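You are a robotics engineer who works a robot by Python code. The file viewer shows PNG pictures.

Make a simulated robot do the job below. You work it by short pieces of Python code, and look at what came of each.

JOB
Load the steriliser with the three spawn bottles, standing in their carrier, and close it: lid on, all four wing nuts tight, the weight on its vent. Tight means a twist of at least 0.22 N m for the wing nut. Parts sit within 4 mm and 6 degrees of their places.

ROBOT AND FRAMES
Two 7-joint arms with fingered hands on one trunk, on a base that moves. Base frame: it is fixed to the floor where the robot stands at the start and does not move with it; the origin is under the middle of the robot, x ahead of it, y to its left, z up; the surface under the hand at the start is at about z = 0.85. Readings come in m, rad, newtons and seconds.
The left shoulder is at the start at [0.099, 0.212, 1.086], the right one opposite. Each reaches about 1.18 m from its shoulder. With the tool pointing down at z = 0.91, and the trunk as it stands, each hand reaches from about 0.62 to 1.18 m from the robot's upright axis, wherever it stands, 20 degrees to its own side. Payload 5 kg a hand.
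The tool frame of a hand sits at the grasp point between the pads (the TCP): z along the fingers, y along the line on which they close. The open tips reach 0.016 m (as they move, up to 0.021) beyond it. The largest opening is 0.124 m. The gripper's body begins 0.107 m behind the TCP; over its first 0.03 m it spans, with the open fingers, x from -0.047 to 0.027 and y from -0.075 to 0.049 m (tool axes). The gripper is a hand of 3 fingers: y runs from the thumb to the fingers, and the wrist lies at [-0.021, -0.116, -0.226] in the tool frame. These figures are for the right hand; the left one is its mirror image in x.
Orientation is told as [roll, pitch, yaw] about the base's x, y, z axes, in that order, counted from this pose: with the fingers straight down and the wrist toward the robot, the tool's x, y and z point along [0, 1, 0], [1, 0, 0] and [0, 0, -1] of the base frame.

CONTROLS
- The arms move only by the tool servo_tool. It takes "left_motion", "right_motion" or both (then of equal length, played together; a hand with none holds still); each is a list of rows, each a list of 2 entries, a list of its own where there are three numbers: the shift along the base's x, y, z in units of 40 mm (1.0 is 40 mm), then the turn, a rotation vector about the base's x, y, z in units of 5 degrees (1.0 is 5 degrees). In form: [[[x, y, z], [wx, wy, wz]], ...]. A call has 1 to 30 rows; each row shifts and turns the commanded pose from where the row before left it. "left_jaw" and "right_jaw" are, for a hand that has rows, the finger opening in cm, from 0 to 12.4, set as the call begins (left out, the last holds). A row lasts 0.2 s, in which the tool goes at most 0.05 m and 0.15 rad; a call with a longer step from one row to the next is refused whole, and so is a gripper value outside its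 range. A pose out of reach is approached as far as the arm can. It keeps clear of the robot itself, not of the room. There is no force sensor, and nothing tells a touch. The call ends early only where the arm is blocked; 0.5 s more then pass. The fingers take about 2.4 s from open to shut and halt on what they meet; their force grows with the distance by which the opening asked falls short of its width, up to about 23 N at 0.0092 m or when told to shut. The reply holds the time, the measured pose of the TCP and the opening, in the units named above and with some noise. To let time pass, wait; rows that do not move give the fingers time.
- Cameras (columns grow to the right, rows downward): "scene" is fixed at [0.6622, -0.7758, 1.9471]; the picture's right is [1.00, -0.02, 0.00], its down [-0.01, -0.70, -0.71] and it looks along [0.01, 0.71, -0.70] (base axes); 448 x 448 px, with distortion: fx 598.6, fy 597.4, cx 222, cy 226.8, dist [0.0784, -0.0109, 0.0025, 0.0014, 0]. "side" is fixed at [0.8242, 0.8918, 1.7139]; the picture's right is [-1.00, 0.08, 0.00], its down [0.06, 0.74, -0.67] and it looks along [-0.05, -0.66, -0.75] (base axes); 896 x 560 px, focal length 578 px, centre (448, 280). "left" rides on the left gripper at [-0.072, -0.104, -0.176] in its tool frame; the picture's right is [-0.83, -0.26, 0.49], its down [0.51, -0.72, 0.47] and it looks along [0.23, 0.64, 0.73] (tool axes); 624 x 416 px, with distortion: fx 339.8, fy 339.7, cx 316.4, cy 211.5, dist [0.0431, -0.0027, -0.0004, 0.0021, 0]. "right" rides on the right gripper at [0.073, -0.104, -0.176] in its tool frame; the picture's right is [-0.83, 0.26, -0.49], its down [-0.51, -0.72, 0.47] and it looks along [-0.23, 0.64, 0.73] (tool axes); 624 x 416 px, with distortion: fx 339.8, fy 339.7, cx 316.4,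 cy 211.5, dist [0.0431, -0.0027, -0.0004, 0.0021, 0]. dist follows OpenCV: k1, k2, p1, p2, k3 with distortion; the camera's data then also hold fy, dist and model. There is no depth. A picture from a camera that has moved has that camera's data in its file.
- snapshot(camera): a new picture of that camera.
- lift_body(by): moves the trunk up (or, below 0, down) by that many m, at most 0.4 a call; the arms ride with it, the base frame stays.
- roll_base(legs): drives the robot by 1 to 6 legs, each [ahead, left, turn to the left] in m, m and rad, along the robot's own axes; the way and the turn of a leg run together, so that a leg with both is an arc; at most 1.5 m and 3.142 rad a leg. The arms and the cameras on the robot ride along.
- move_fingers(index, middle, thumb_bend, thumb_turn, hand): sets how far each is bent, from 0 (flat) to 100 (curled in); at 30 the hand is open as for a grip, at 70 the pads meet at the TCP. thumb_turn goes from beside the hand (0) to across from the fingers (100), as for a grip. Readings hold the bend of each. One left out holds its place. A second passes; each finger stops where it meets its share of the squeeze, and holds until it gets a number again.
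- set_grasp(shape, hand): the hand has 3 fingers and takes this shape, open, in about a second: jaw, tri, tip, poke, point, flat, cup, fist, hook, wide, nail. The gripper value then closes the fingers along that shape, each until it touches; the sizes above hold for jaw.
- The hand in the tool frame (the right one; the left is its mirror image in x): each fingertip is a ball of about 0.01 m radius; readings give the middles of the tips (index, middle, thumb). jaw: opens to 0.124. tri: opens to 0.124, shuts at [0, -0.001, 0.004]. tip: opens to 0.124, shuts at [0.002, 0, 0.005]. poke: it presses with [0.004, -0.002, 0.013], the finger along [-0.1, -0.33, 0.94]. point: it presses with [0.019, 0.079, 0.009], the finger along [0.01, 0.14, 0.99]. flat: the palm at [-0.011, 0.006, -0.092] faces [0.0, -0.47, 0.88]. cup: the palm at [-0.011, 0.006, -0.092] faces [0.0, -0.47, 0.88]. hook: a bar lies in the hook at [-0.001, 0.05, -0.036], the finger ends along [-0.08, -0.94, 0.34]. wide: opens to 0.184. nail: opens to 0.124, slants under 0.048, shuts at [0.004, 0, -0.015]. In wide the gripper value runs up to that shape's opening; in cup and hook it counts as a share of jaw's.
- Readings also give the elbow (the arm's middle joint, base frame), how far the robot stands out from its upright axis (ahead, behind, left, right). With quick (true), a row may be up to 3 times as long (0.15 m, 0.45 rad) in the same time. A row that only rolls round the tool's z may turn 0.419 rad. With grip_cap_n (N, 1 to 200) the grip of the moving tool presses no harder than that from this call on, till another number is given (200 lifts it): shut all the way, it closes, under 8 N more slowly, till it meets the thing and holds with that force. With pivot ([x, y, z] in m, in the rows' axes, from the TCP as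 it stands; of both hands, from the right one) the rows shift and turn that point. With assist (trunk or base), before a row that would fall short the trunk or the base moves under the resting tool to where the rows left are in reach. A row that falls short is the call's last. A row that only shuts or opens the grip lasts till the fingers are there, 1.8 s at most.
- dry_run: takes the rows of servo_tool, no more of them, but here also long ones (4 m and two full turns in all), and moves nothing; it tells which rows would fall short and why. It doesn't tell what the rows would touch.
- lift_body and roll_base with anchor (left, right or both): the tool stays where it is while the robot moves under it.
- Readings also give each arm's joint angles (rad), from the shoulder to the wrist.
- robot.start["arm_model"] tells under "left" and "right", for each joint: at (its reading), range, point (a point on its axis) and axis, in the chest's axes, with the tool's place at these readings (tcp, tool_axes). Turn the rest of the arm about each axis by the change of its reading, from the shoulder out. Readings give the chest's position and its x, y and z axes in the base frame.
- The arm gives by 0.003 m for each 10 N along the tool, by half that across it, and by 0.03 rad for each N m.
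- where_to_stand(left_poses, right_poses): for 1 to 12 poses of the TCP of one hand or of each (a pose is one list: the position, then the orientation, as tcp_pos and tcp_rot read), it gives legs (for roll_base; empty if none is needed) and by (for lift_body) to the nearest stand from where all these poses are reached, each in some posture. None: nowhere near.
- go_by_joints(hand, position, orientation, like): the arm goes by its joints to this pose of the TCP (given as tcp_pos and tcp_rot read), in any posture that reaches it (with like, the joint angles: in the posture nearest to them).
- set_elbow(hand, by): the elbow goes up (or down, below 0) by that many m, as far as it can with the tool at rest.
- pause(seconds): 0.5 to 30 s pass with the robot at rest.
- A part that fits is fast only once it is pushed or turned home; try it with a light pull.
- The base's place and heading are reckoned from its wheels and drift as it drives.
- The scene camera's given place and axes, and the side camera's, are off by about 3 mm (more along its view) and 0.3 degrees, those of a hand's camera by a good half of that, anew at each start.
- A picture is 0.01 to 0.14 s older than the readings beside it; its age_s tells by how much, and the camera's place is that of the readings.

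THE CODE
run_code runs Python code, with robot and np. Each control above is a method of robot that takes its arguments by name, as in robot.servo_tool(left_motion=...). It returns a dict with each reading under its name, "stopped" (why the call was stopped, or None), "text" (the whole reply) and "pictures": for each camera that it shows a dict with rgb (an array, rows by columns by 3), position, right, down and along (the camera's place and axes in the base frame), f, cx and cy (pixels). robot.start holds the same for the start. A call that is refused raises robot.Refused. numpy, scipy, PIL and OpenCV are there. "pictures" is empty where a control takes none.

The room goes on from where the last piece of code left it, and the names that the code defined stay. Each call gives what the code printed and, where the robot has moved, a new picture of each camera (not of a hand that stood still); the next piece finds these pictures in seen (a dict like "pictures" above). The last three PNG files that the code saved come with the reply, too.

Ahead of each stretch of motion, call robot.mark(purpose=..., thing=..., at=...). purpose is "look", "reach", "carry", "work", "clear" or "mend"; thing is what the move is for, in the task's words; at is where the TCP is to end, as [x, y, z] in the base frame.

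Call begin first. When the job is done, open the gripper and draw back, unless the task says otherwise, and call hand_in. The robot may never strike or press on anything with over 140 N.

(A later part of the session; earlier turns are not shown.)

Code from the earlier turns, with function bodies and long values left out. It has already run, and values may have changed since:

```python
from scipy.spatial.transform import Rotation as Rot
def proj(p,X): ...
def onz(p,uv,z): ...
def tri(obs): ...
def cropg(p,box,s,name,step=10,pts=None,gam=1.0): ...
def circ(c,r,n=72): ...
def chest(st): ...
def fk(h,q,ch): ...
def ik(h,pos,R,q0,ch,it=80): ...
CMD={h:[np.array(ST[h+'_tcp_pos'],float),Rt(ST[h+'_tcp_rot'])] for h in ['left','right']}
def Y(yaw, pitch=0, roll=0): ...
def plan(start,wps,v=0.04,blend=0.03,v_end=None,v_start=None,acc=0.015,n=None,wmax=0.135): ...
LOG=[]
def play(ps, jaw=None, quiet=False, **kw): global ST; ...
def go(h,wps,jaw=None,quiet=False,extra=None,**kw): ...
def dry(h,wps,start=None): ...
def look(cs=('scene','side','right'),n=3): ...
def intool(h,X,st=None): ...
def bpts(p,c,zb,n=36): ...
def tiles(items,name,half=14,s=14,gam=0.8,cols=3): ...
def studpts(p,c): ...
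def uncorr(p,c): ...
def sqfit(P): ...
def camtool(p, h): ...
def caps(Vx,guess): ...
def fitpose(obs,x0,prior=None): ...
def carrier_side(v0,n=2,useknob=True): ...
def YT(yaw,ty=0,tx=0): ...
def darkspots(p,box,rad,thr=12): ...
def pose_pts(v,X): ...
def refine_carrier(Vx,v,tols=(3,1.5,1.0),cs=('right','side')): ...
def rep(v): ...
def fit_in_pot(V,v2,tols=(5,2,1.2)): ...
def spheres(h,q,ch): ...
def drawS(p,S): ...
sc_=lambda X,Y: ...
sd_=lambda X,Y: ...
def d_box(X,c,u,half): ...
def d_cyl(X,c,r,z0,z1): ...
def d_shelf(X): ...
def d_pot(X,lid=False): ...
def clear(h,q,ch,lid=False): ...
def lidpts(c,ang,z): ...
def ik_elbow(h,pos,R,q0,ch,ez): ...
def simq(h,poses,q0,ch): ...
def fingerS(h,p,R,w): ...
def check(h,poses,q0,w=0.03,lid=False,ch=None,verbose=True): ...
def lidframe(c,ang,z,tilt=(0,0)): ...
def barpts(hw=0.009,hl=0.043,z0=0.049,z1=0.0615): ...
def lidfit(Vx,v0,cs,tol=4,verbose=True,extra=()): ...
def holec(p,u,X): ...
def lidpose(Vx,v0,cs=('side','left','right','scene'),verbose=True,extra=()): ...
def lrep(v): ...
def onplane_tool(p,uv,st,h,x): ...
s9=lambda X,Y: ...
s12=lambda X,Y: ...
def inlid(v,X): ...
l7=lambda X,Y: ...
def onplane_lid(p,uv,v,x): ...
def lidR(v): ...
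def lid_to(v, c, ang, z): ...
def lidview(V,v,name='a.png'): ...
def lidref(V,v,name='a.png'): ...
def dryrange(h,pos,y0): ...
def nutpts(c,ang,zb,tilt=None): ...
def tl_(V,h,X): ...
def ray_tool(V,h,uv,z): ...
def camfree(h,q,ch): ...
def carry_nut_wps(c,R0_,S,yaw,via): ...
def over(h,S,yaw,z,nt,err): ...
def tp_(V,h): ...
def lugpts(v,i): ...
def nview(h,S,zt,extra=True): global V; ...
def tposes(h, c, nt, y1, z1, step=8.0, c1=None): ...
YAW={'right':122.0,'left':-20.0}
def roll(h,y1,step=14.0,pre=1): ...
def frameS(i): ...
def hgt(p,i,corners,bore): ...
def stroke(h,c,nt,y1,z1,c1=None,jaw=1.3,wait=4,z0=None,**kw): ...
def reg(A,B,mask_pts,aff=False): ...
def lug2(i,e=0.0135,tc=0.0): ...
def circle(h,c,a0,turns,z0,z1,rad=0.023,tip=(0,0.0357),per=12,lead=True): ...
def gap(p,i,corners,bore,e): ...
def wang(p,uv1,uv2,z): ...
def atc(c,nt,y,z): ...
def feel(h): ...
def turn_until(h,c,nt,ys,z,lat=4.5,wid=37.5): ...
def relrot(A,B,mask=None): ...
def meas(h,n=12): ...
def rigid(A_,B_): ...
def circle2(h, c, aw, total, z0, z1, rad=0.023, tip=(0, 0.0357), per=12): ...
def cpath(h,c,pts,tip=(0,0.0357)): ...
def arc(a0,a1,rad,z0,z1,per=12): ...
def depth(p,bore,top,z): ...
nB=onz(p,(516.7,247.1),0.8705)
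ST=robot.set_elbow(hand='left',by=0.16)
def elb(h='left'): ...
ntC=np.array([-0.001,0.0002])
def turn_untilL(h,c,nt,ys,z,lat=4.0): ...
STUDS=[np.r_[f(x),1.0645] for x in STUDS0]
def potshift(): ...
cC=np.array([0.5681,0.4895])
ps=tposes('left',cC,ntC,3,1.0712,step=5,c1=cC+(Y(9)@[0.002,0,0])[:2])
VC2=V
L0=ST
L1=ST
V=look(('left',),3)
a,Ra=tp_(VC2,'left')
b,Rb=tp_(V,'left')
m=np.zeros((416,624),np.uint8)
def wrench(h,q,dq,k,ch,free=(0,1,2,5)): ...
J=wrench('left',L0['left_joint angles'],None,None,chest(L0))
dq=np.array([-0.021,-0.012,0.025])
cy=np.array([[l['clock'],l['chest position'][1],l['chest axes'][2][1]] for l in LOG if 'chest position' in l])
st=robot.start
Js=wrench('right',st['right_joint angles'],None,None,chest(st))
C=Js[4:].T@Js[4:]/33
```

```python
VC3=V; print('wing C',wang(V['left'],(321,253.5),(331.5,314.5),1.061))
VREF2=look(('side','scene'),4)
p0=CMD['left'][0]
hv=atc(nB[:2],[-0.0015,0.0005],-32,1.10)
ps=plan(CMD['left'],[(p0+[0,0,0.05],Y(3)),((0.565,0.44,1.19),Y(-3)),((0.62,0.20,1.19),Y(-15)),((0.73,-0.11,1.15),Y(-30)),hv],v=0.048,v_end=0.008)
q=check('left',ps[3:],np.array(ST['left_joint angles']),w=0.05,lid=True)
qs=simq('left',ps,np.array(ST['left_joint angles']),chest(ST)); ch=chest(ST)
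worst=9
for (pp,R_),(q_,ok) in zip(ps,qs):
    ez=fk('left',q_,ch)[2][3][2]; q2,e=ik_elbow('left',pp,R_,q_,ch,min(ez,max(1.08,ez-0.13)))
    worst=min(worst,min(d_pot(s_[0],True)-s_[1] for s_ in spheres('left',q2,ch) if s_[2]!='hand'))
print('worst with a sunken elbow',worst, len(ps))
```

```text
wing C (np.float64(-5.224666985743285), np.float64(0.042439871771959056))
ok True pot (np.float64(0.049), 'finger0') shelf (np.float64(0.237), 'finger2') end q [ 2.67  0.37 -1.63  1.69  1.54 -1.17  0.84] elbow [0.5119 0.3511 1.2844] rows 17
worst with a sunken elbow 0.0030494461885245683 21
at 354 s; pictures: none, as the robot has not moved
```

```python
hv=atc(nB[:2],[-0.0015,0.0005],-32,1.16)
ps=plan(CMD['left'],[(p0+[0,0,0.05],Y(3)),((0.565,0.44,1.19),Y(-3)),((0.62,0.20,1.20),Y(-15)),((0.72,-0.09,1.19),Y(-30)),hv],v=0.048,v_end=0.008)
r=play({'left':ps[:5]},quiet=True) if False else None
robot.mark(purpose='reach',thing='wing nut',at=[0.7397,-0.1477,0.874])
r=play({'left':ps}); YAW['left']=-32; elb()
ST=robot.set_elbow(hand='left',by=0.2); print(ST['left_elbow'],ST['left_joint angles'],ST['stopped']); elb()
hv2=atc(nB[:2],[-0.0015,0.0005],-32,0.908)
ps=plan(CMD['left'],[hv2],v=0.045); q=check('left',ps,np.array(ST['left_joint angles']),w=0.03,lid=True)
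```

```text
t 357.9 stopped None
left [0.7409, -0.1468, 1.1585] [  0.06   0.11 -32.09] w 0.0553 err mm [ 0.8 -0.6 -1.5] q [2.522, 0.33, -1.333, 1.609, 1.447, -1.426, 0.768] elb [0.5361, 0.3322, 1.2388]
   tips [[0.0008, 0.0371, 0.0046], [0.0118, -0.0041, -0.0571], [-0.0004, -0.0384, 0.0042]] [52.0, 93.0, 52.0, 100.0]
arm-pot (np.float64(0.076), 'elbow') arm-shelf (np.float64(0.246), 'hand')
[0.4554, 0.3269, 1.3844] [2.937, 0.316, -1.881, 1.609, 1.843, -1.004, 0.737] None
arm-pot (np.float64(0.241), 'elbow') arm-shelf (np.float64(0.246), 'hand')
ok True pot (np.float64(0.154), 'fore9') shelf (np.float64(0.246), 'hand0') end q [ 2.76  0.28 -2.12  1.82  1.39 -0.72  1.14] elbow [0.5088 0.3123 1.3117] rows 9
at 360 s; pictures: scene, left, side
```

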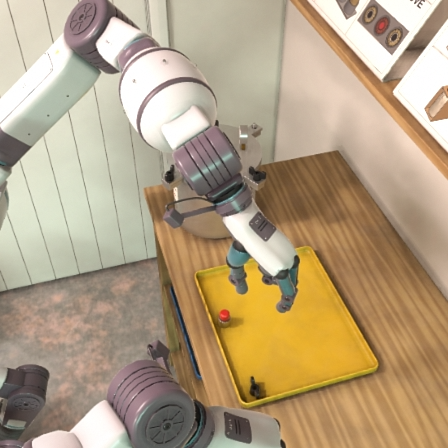

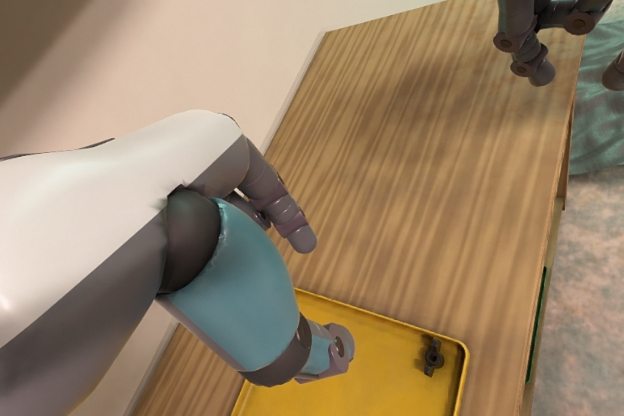

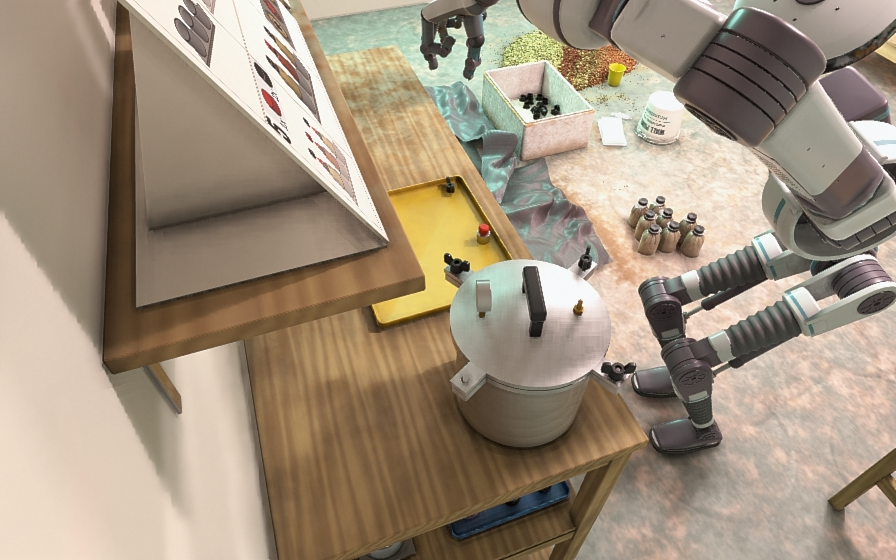

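```python
r=play({'left':ps},{'left':2.4}); elb()
V=look(('left',),4); print(tp_(V,'left')[0]-CMD['left'][0])
cropg(V['left'],(290,240,400,340),9,'t2.png',5,gam=0.6,pts=proj(V['left'],circ(nB,0.0045,12)))
```

```text
t 361.9 stopped None
left [0.7393, -0.1465, 0.9073] [  0.06   0.06 -32.09] w 0.0241 err mm [-0.8 -0.3 -0.7] q [2.499, 0.38, -1.801, 1.824, 1.25, -0.998, 1.044] elb [0.5401, 0.3569, 1.2036]
   tips [[-0.002, 0.0221, 0.0055], [0.0134, -0.0038, -0.0566], [0.0006, -0.0228, 0.0029]] [61.0, 93.0, 62.0, 100.0]
arm-pot (np.float64(0.036), 'elbow') arm-shelf (np.float64(0.303), 'elbow')
[ 0.0003 -0.0003 -0.0017]
at 362 s; pictures: scene, left, side, t2.png
```

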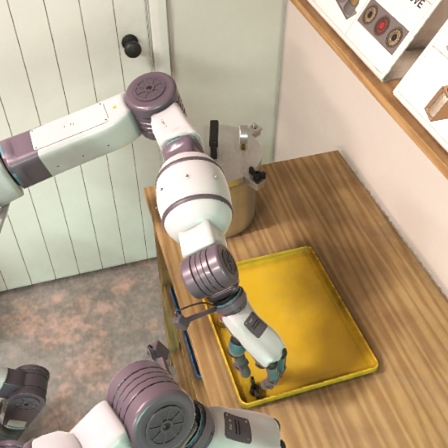

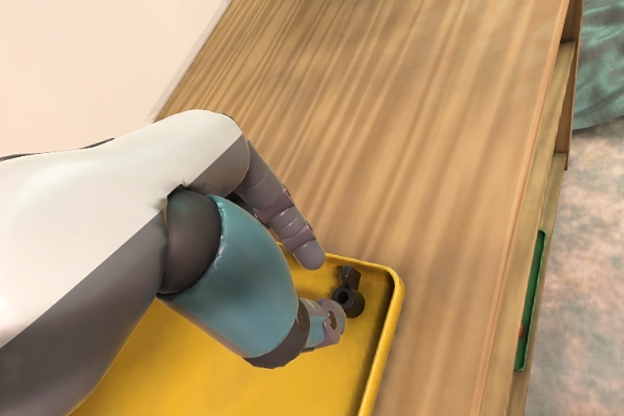

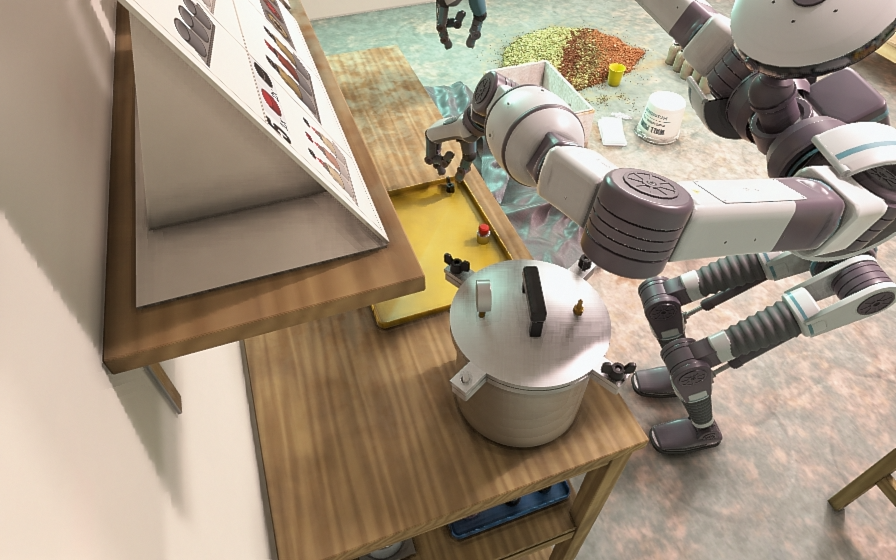

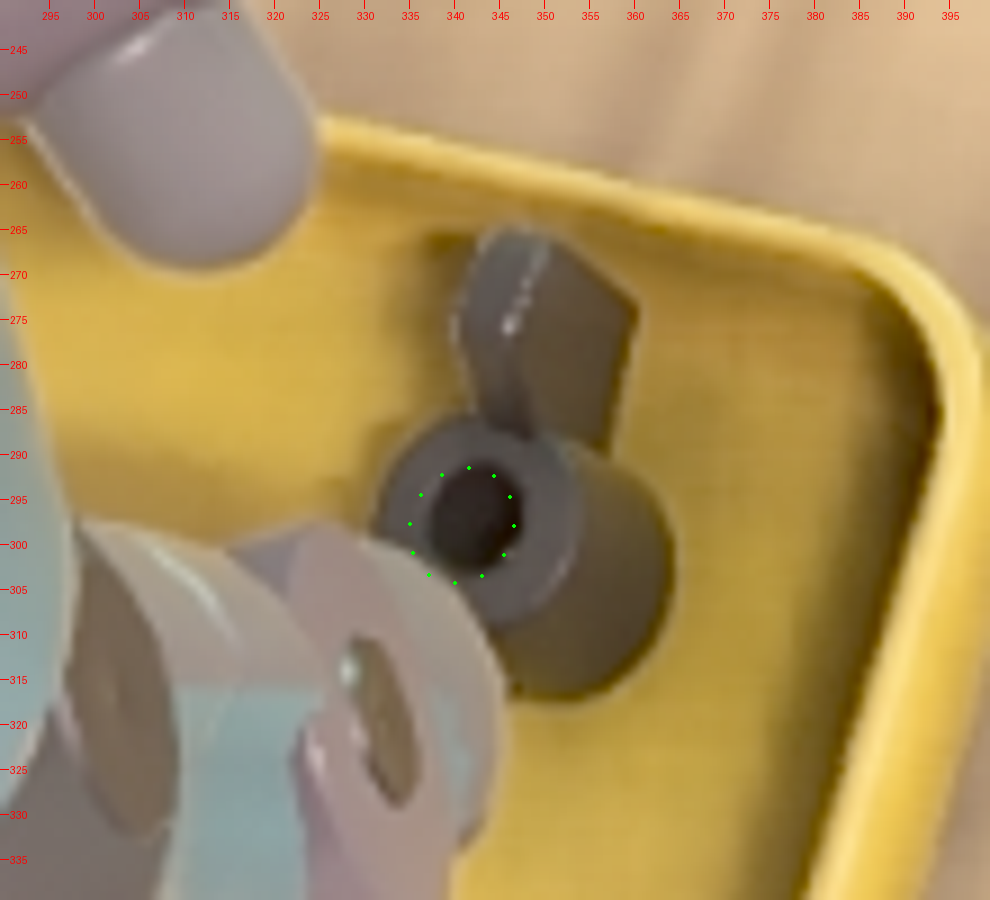

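```python
V0=V
ST=robot.set_elbow(hand='left',by=0.11); print(ST['left_elbow']); elb()
V=look(('left',),3); d=reg(V0['left'],V['left'],[(330,262),(366,262),(366,318),(346,318),(335,296)])[0]; print(d,tp_(V,'left')[0]-CMD['left'][0])
nt=ray_tool(V,'left',np.array([342.2,297])+d,0.036); print(nt)
g=CMD['left'][0]+CMD['left'][1]@np.r_[nt[:2]-[-0.0022,0.0003],0]; g[2]=0.8738; print(g)
r=go('left',[(g+[0,0,0.018],Y(-32)),(g,Y(-32))],v=0.012,blend=0.008); elb()
Vg=look(('left',),3); print(tp_(Vg,'left')[0]-CMD['left'][0])
cropg(Vg['left'],(275,235,365,325),10,'t2.png',5,gam=0.6,pts=[(316.5,281)])
```

```text
[0.5098, 0.3134, 1.3107]
arm-pot (np.float64(0.151), 'fore') arm-shelf (np.float64(0.3), 'fore')
[-0.9211 -0.3498] [-0.0016  0.0003 -0.0014]
[-0.002   0.0008  0.036 ]
[ 0.7406 -0.1463  0.8738]
t 364.3 stopped None
left [0.7403, -0.1454, 0.8731] [  0.11   0.06 -32.09] w 0.0238 err mm [-0.3  0.9 -0.7] q [2.623, 0.314, -2.032, 1.826, 1.264, -0.801, 1.157] elb [0.5321, 0.3278, 1.2517]
   tips [[-0.0019, 0.0217, 0.0049], [0.0134, -0.0038, -0.0566], [0.0006, -0.0228, 0.0029]] [62.0, 93.0, 62.0, 100.0]
arm-pot (np.float64(0.095), 'elbow') arm-shelf (np.float64(0.3), 'elbow')
[ 0.0006  0.0007 -0.0013]
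at 364 s; pictures: scene, left, side, t2.png
```

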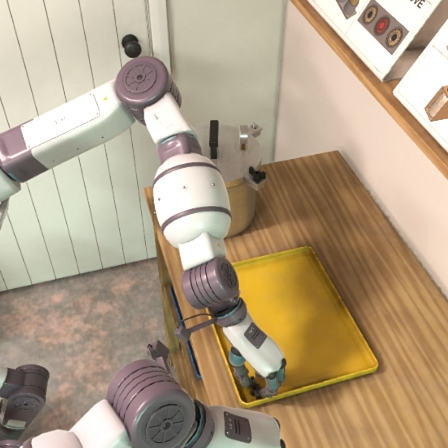

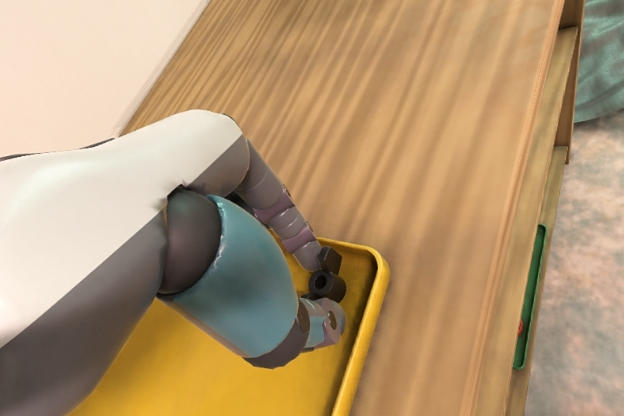

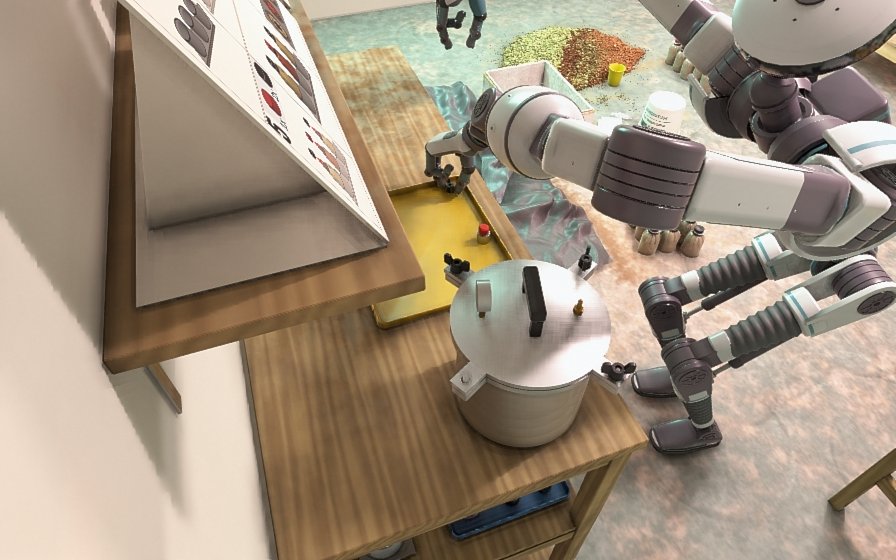

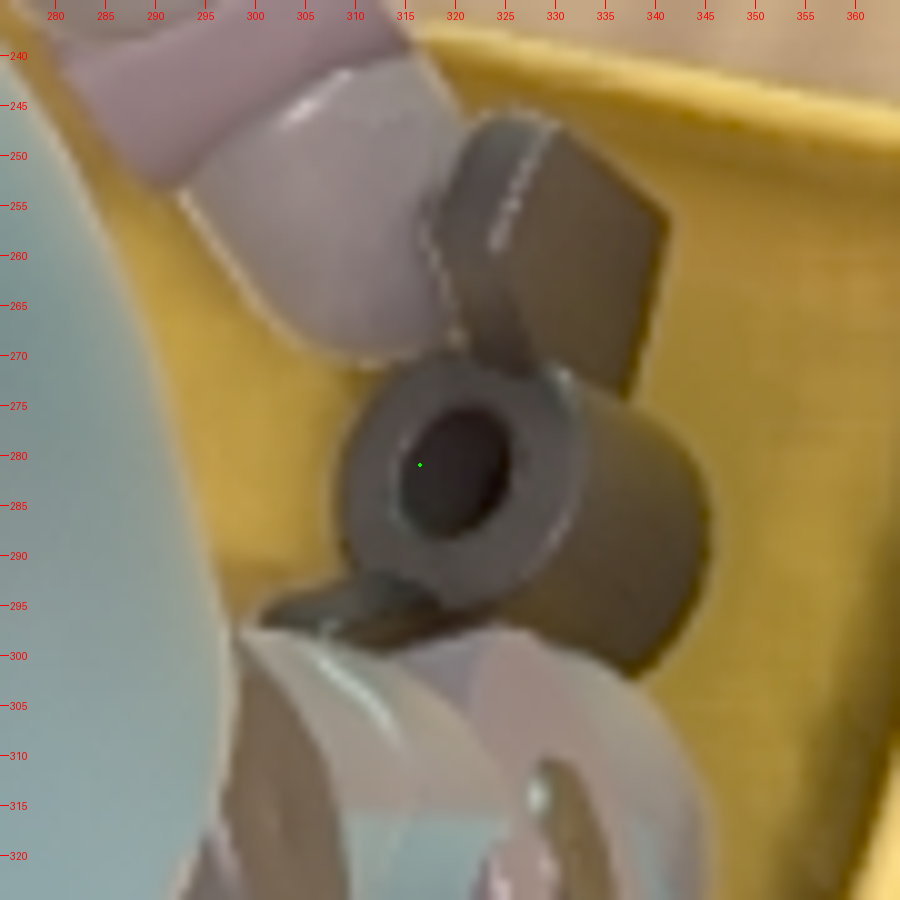

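```python
g=CMD['left'][0]+CMD['left'][1]@[-0.0026,-0.0003,0]
r=go('left',[(g,Y(-32))],v=0.004,quiet=True)
Vg=look(('left',),2)
r=play({'left':[CMD['left']]*5},{'left':1.3},grip_cap_n=7)
Vh=look(('left',),2)
robot.mark(purpose='carry',thing='wing nut',at=[0.771,0.484,1.076])
if 0.012<ST['left_gripper_width']<0.023:
    r=go('left',[(g+[0,0,0.06],Y(-32))],v=0.02,v_end=0.015); elb()
V=look(('left',),3)
cropg(Vg['left'],(275,235,365,325),7,'t0.png',5,gam=0.6,pts=[(316.5,281)])
cropg(V['left'],(275,235,365,325),10,'t2.png',5,gam=0.6,pts=[(316.5,281)])
```

```text
t 366.6 stopped None
left [0.7385, -0.1483, 0.8727] [  0.     0.17 -32.09] w 0.018 err mm [-0.5  0.1 -1.1] q [2.623, 0.309, -2.03, 1.826, 1.262, -0.805, 1.161] elb [0.5311, 0.3276, 1.2573]
   tips [[-0.0031, 0.0175, 0.0047], [0.0119, -0.0046, -0.0672], [-0.0005, -0.0171, 0.0028]] [65.0, 99.0, 65.0, 100.0]
t 367.9 stopped None
left [0.7387, -0.1482, 0.9334] [  0.     0.06 -32.09] w 0.0161 err mm [-0.3  0.2 -0.4] q [2.642, 0.342, -1.929, 1.812, 1.36, -0.89, 1.061] elb [0.5244, 0.3422, 1.267]
   tips [[-0.0028, 0.0168, 0.006], [0.012, -0.0029, -0.0704], [-0.0004, -0.0168, 0.0041]] [65.0, 100.0, 66.0, 100.0]
arm-pot (np.float64(0.103), 'elbow') arm-shelf (np.float64(0.293), 'fore')
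at 368 s; pictures: scene, left, side, t0.png, t2.png
```

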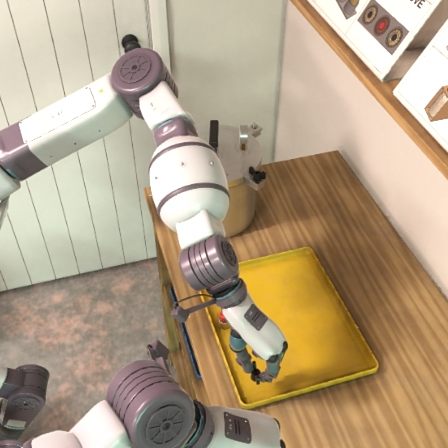

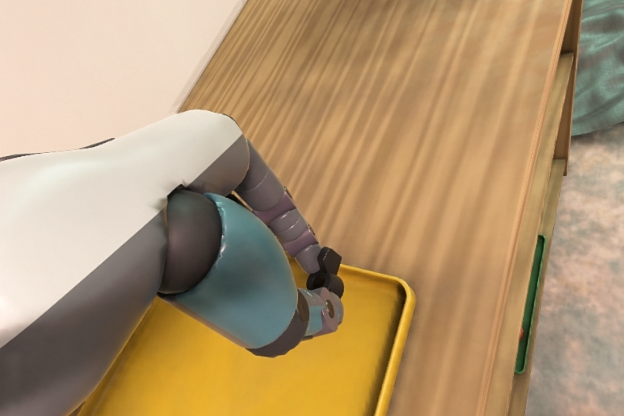

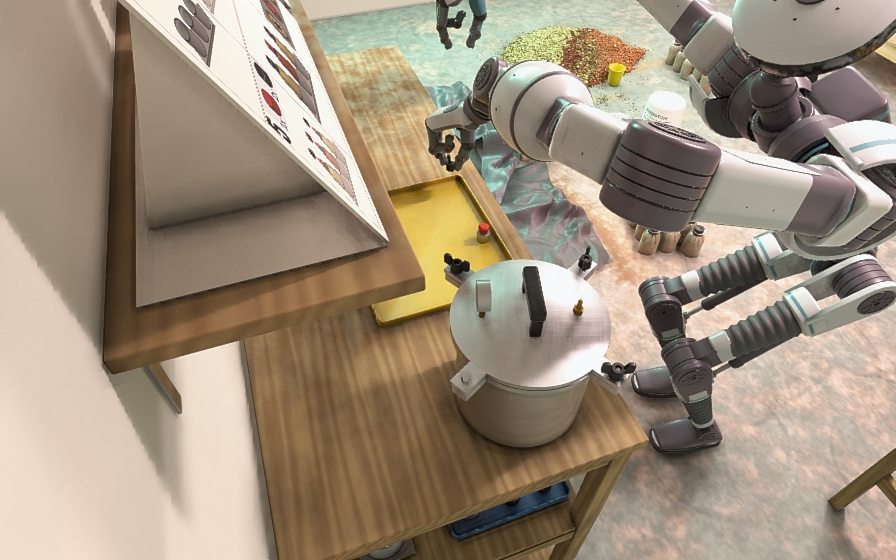

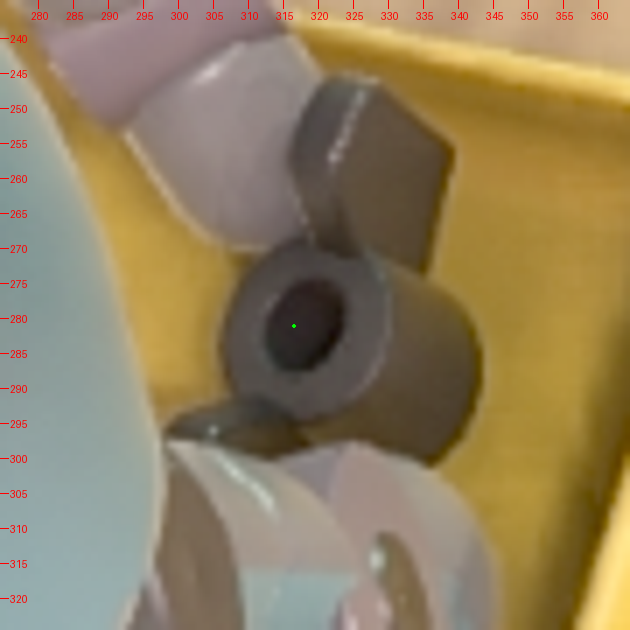

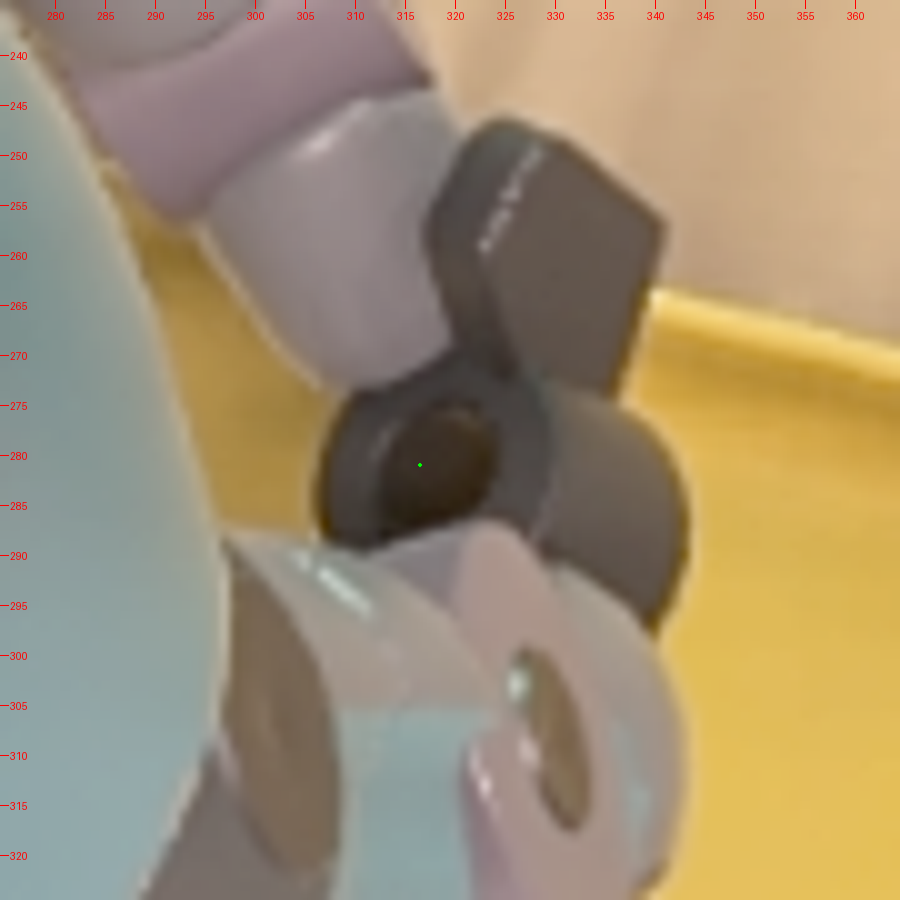

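```python
s=VREF2['side']; tiles([(s,STUDS[1],proj(s,lug2(1)))],'t1.png',half=16,s=16,cols=1)
SB=STUDS[1]; ntB=ray_tool(V,'left',(318.2,281.2),0.002); print(SB,ntB)
hv=atc(SB[:2],ntB,70,1.122)
wp=[((0.738,-0.13,1.12),Y(-28)),((0.73,0.10,1.19),Y(5)),((0.755,0.40,1.19),Y(55)),hv]
ps=plan(CMD['left'],wp,v=0.045,v_start=0.012)
q=check('left',ps,np.array(ST['left_joint angles']),w=0.02,lid=True)
ch=chest(ST); qq=q
for y in (110,100,90,70,40,0,-30,-50,-60,-70,-80,-90,-100):
    pp,R_=atc(SB,[0,0],y,1.072); qq=q
    for yy in np.linspace(70,y,12): qq,ok=ik('left',pp,Y(yy),qq,ch)
    S=spheres('left',qq,ch); print(y,ok,np.round(qq,2),'shelf',min((round(d_shelf(s_[0])-s_[1],3),s_[2]) for s_ in S),'pot',min((round(d_pot(s_[0],True)-s_[1],3),s_[2]) for s_ in S))
print(dry('left',wp+[atc(SB,[0,0],y,1.074) for y in (70,40,0,-40,-70,-90,-100)]))
```

```text
[0.7709 0.4838 1.0645] [-0.0024  0.0003  0.002 ]
ok True pot (np.float64(0.02), 'thumb19') shelf (np.float64(0.081), 'hand22') end q [ 2.91  0.99 -1.98  1.62  1.29 -1.85  1.66] elbow [0.33   0.5945 1.2582] rows 22
110 True [ 2.9   0.81 -2.21  1.44  1.57 -2.01  2.29] shelf (np.float64(0.047), 'wrist') pot (np.float64(0.038), 'hand')
100 True [ 2.85  0.88 -2.08  1.5   1.43 -2.01  2.15] shelf (np.float64(0.063), 'wrist') pot (np.float64(0.033), 'hand')
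90 True [ 2.83  0.93 -2.01  1.57  1.34 -1.97  2.  ] shelf (np.float64(0.08), 'wrist') pot (np.float64(0.028), 'hand')
70 True [ 2.86  1.02 -2.    1.67  1.27 -1.8   1.71] shelf (np.float64(0.111), 'wrist') pot (np.float64(0.026), 'hand')
40 True [ 2.88  1.14 -1.97  1.75  1.26 -1.53  1.24] shelf (np.float64(0.14), 'wrist') pot (np.float64(0.036), 'hand')
0 True [ 2.84  1.25 -1.91  1.69  1.52 -1.23  0.45] shelf (np.float64(0.133), 'wrist') pot (np.float64(0.059), 'hand')
-30 True [ 2.77  1.23 -1.85  1.54  1.89 -1.2  -0.23] shelf (np.float64(0.1), 'wrist') pot (np.float64(0.059), 'hand')
-50 True [ 2.71  1.18 -1.81  1.4   2.11 -1.31 -0.66] shelf (np.float64(0.075), 'wrist') pot (np.float64(0.059), 'hand')
-60 True [ 2.68  1.15 -1.79  1.33  2.19 -1.4  -0.85] shelf (np.float64(0.059), 'wrist') pot (np.float64(0.058), 'hand')
-70 True [ 2.66  1.11 -1.78  1.25  2.26 -1.5  -1.03] shelf (np.float64(0.042), 'wrist') pot (np.float64(0.055), 'hand')
-80 True [ 2.63  1.06 -1.76  1.17  2.31 -1.6  -1.2 ] shelf (np.float64(0.026), 'wrist') pot (np.float64(0.053), 'hand')
-90 True [ 2.61  1.01 -1.75  1.1   2.34 -1.71 -1.36] shelf (np.float64(0.012), 'wrist') pot (np.float64(0.051), 'hand')
-100 True [ 2.59  0.96 -1.75  1.03  2.35 -1.83 -1.52] shelf (np.float64(0.005), 'wrist') pot (np.float64(0.049), 'hand')
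every row is in reach
left fingertips at the last pose, as now bent (base frame): [[0.765, 0.467, 1.068], [0.783, 0.484, 1.144], [0.774, 0.5, 1.069]]
at 368 s; pictures: scene, side, t1.png
```

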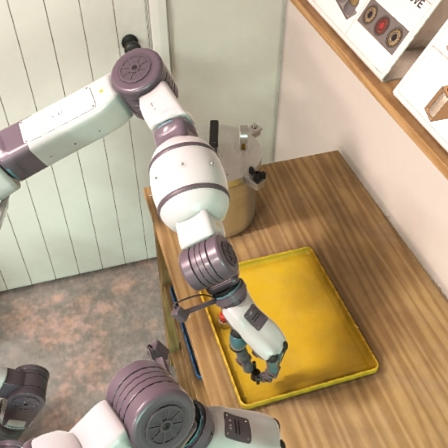

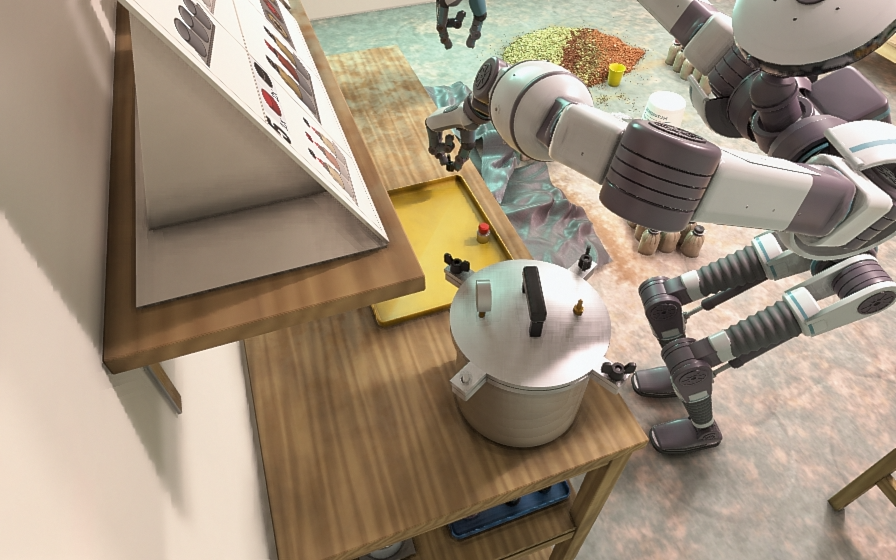

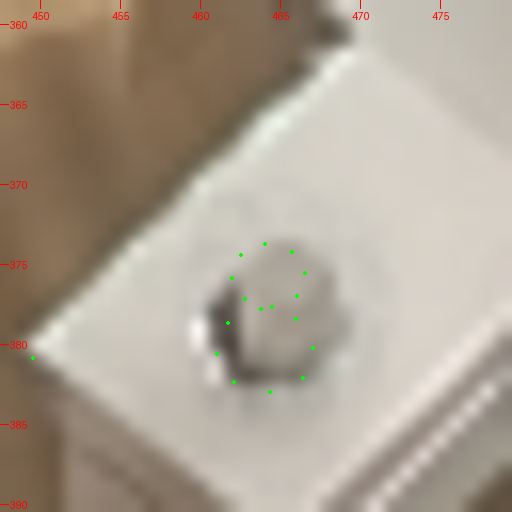

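```python
SB=np.array([0.7693,0.4838,1.0645]); STUDS[1]=SB
hv=atc(SB[:2],ntB,30,1.122)
wp=[((0.738,-0.13,1.13),Y(-28)),((0.74,0.10,1.20),Y(-8)),((0.765,0.43,1.195),Y(24)),hv]
ps=plan(CMD['left'],wp,v=0.045,v_start=0.012)
q=check('left',ps,np.array(ST['left_joint angles']),w=0.02,lid=True)
r=play({'left':ps}); YAW['left']=30; elb()
V=look(('left','side'),4); print(tp_(V,'left')[0]-CMD['left'][0])
cropg(V['left'],(290,250,400,350),9,'t2.png',5,gam=0.7,pts=proj(V['left'],lug2(1)))
```

```text
ok True pot (np.float64(0.025), 'finger22') shelf (np.float64(0.076), 'hand18') end q [ 2.92  1.15 -1.92  1.7   1.33 -1.5   1.01] elbow [0.2773 0.6361 1.2201] rows 22
t 372.7 stopped None
left [0.7682, 0.485, 1.1194] [-0.11 -0.23 30.25] w 0.0146 err mm [ 0.4 -0.8 -2.6] q [2.621, 1.175, -1.534, 1.712, 1.227, -1.627, 0.981] elb [0.2986, 0.6393, 1.1683]
   tips [[-0.0036, 0.0175, 0.0054], [0.012, -0.0029, -0.0704], [-0.0005, -0.0153, 0.0031]] [64.0, 100.0, 66.0, 100.0]
arm-pot (np.float64(0.133), 'fore') arm-shelf (np.float64(0.116), 'hand')
[ 0.0009  0.0009 -0.001 ]
at 373 s; pictures: scene, left, side, t2.png
```

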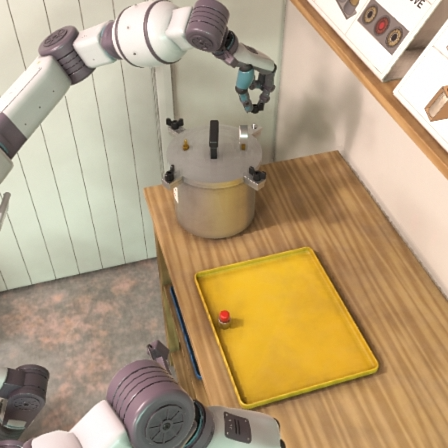

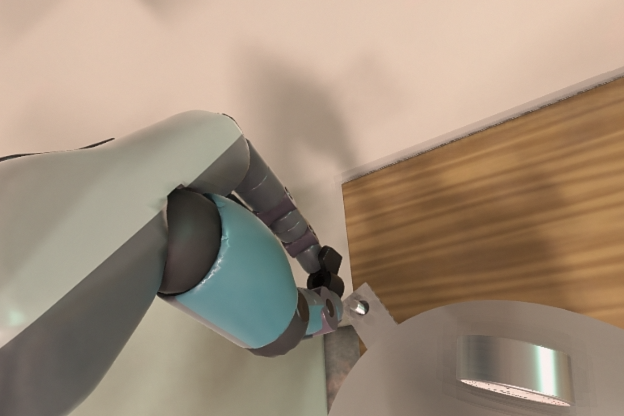

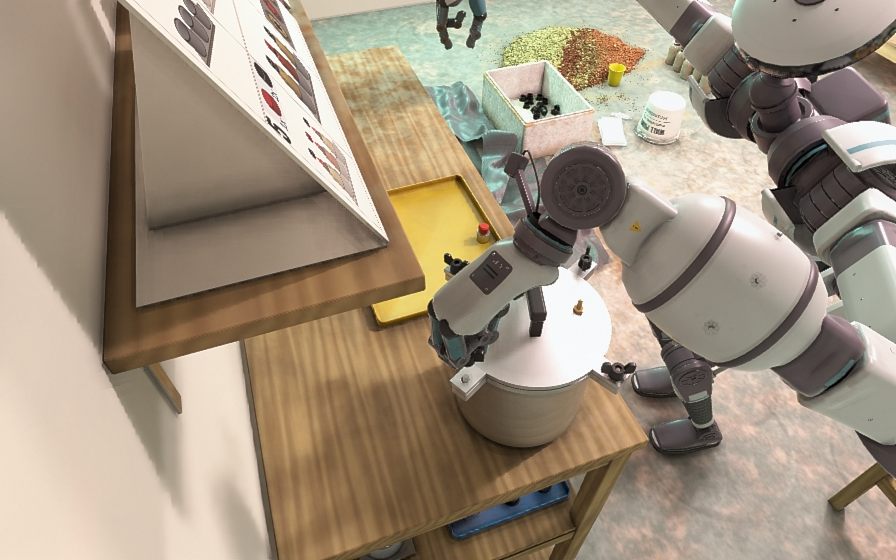

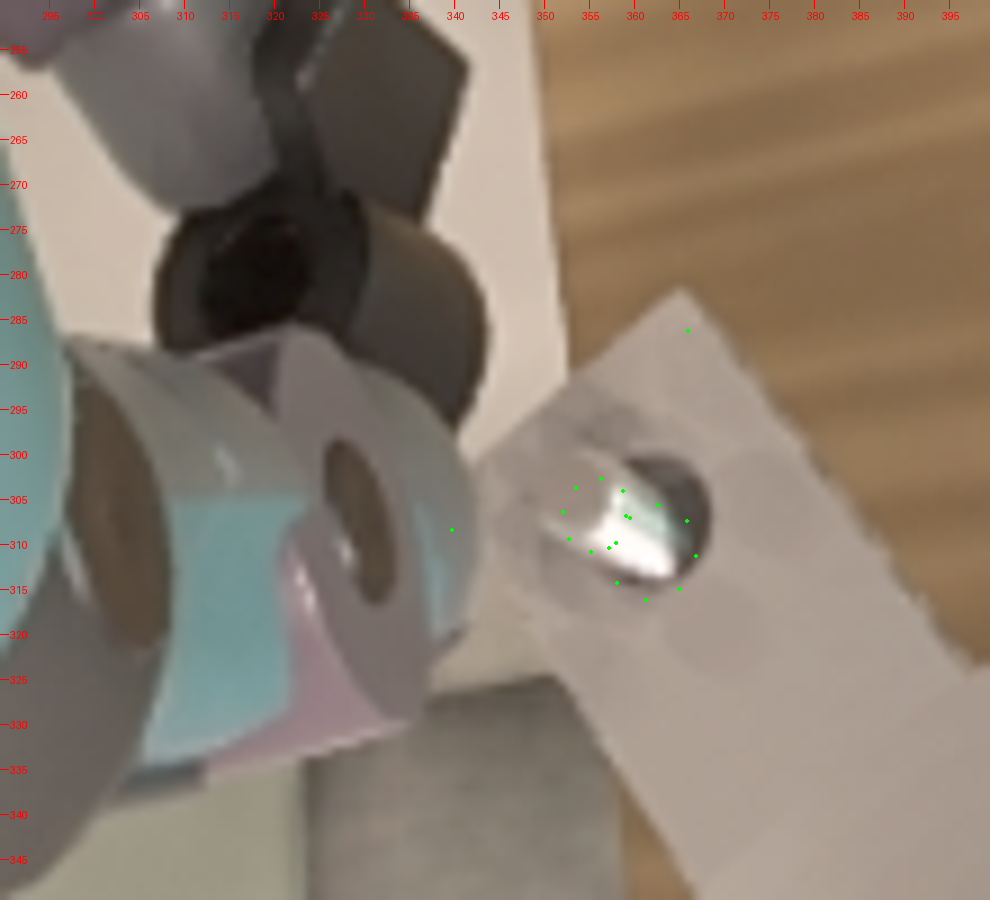

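```python
p=V['left']; VB0=V
tp,Rt_=tp_(V,'left'); dz=tp[2]-1.1203
St=onz(p,(353.3,303.6),1.0648+dz); print(St-SB, tri([(p,(353.3,303.6)),(V['side'],(465.5,375.3))]))
off=onz(p,(318.2,280.4),tp[2]-0.002)-St; print(off)
CBn=np.array([onz(p,uv,1.052+dz) for uv in [(365.2,281.3),(397.5,324),(351.3,324.6)]])
g=CMD['left'][0]-np.r_[off[:2],0]; g[2]=1.0875
r=go('left',[(g,Y(30))],v=0.012)
V=look(('left',),4); print(tp_(V,'left')[0]-CMD['left'][0])
cropg(V['left'],(290,240,390,335),10,'t2.png',5,gam=0.7,pts=proj(V['left'],np.r_[CBn,circ(St,0.003,8)]))
print(proj(V['left'],np.r_[CBn,[St]]))
```

```text
[0.0017 0.0014 0.001 ] (array([0.7705, 0.4848, 1.0664]), array([-0.2,  0.4, -0.7, -0.2]))
[-0.0003 -0.0004  0.0535]
t 373.9 stopped None
left [0.7681, 0.4858, 1.0856] [ 0.   -0.23 30.25] w 0.0166 err mm [-0.  -0.3 -1.9] q [2.571, 1.199, -1.538, 1.745, 1.203, -1.587, 1.005] elb [0.2934, 0.6452, 1.1552]
   tips [[-0.0021, 0.0169, 0.0052], [0.0116, -0.0047, -0.0674], [0.0001, -0.0171, 0.0036]] [64.0, 98.0, 65.0, 100.0]
[ 0.0013  0.0001 -0.0023]
[[345.1742 266.1235]
 [378.4648 311.8511]
 [328.6203 313.429 ]
 [330.2323 289.7308]]
at 374 s; pictures: scene, left, side, t2.png
```

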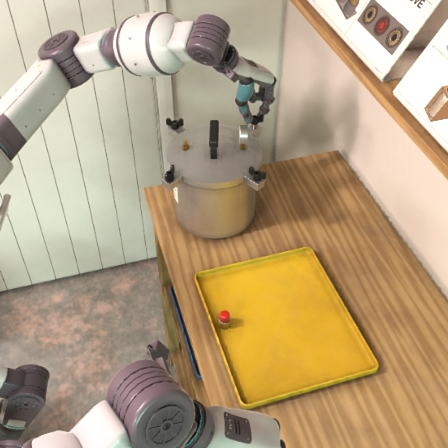

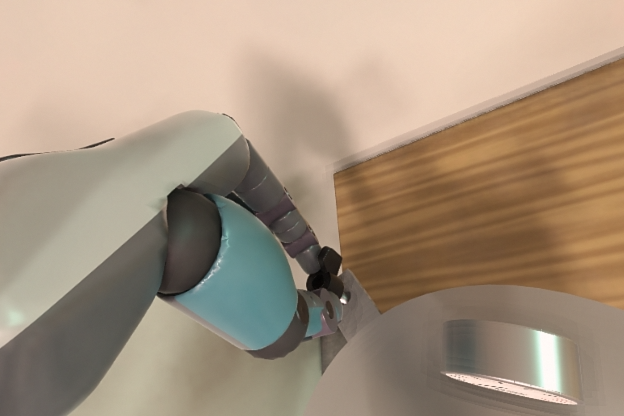

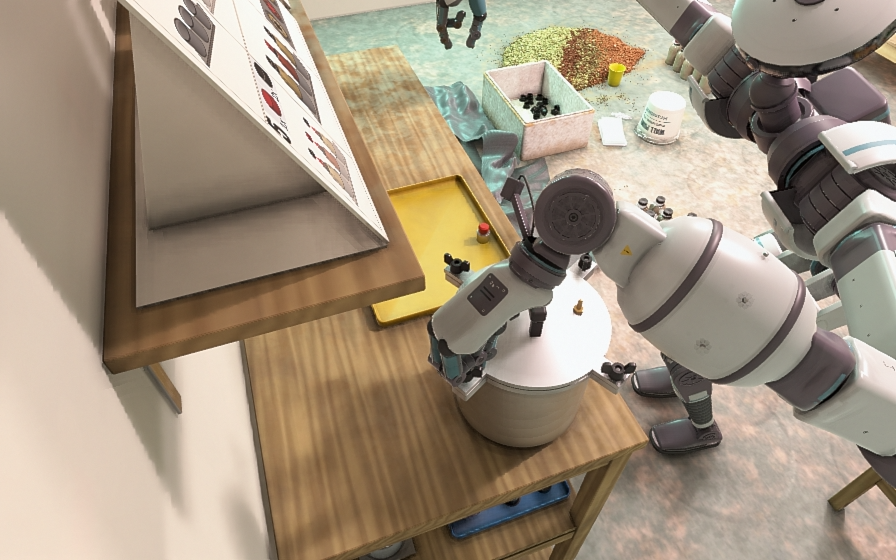

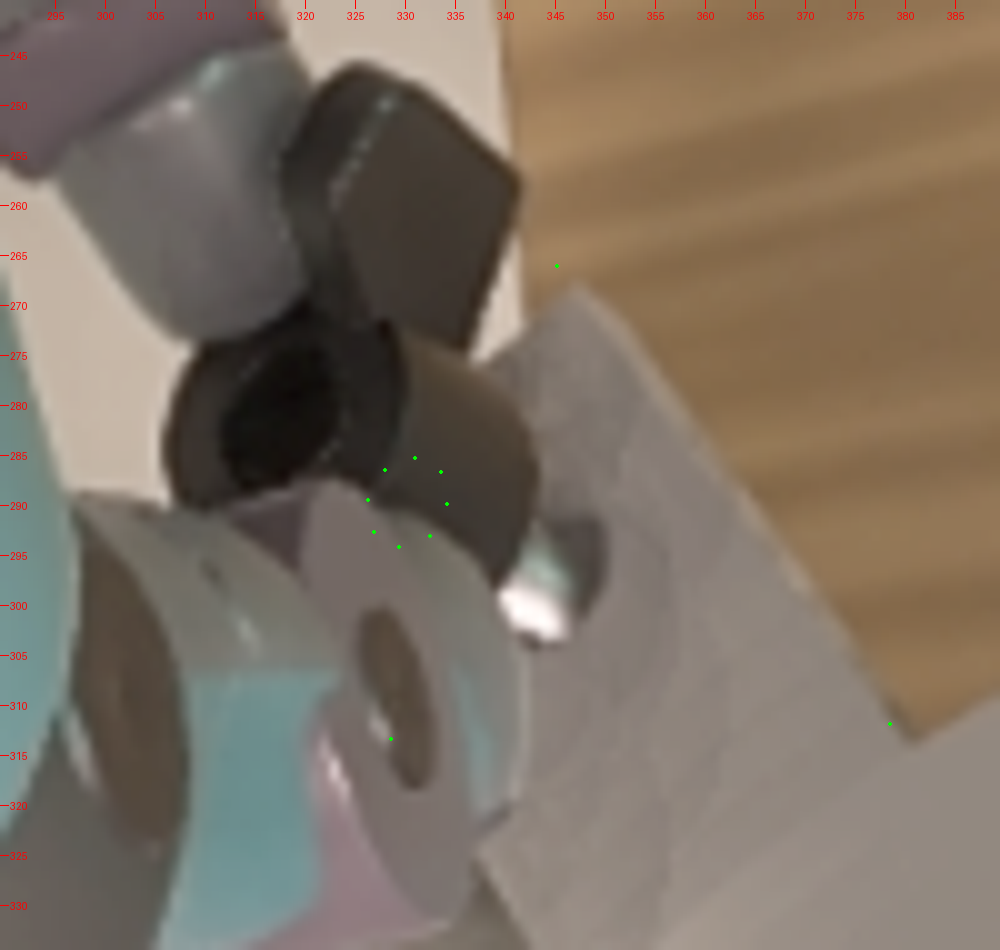

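```python
g=CMD['left'][0].copy(); g[2]=1.0760
r=go('left',[(g,Y(30))],v=0.003)
V=look(('left',),4); print(tp_(V,'left')[0]-CMD['left'][0])
cropg(V['left'],(290,240,390,335),10,'t2.png',5,gam=0.7,pts=proj(V['left'],np.r_[CBn,circ([St[0],St[1],1.0745+dz],0.0045,8)]))
```

```text
t 375.0 stopped None
left [0.7685, 0.4858, 1.0775] [ 0.   -0.34 30.25] w 0.0159 err mm [ 0.4 -0.3  1.5] q [2.553, 1.206, -1.538, 1.758, 1.192, -1.574, 1.016] elb [0.2948, 0.646, 1.1535]
   tips [[-0.0021, 0.0169, 0.0052], [0.0119, -0.0031, -0.0703], [0.0001, -0.0171, 0.0036]] [65.0, 100.0, 65.0, 100.0]
[ 0.0001 -0.     -0.0005]
at 375 s; pictures: scene, left, side, t2.png
```

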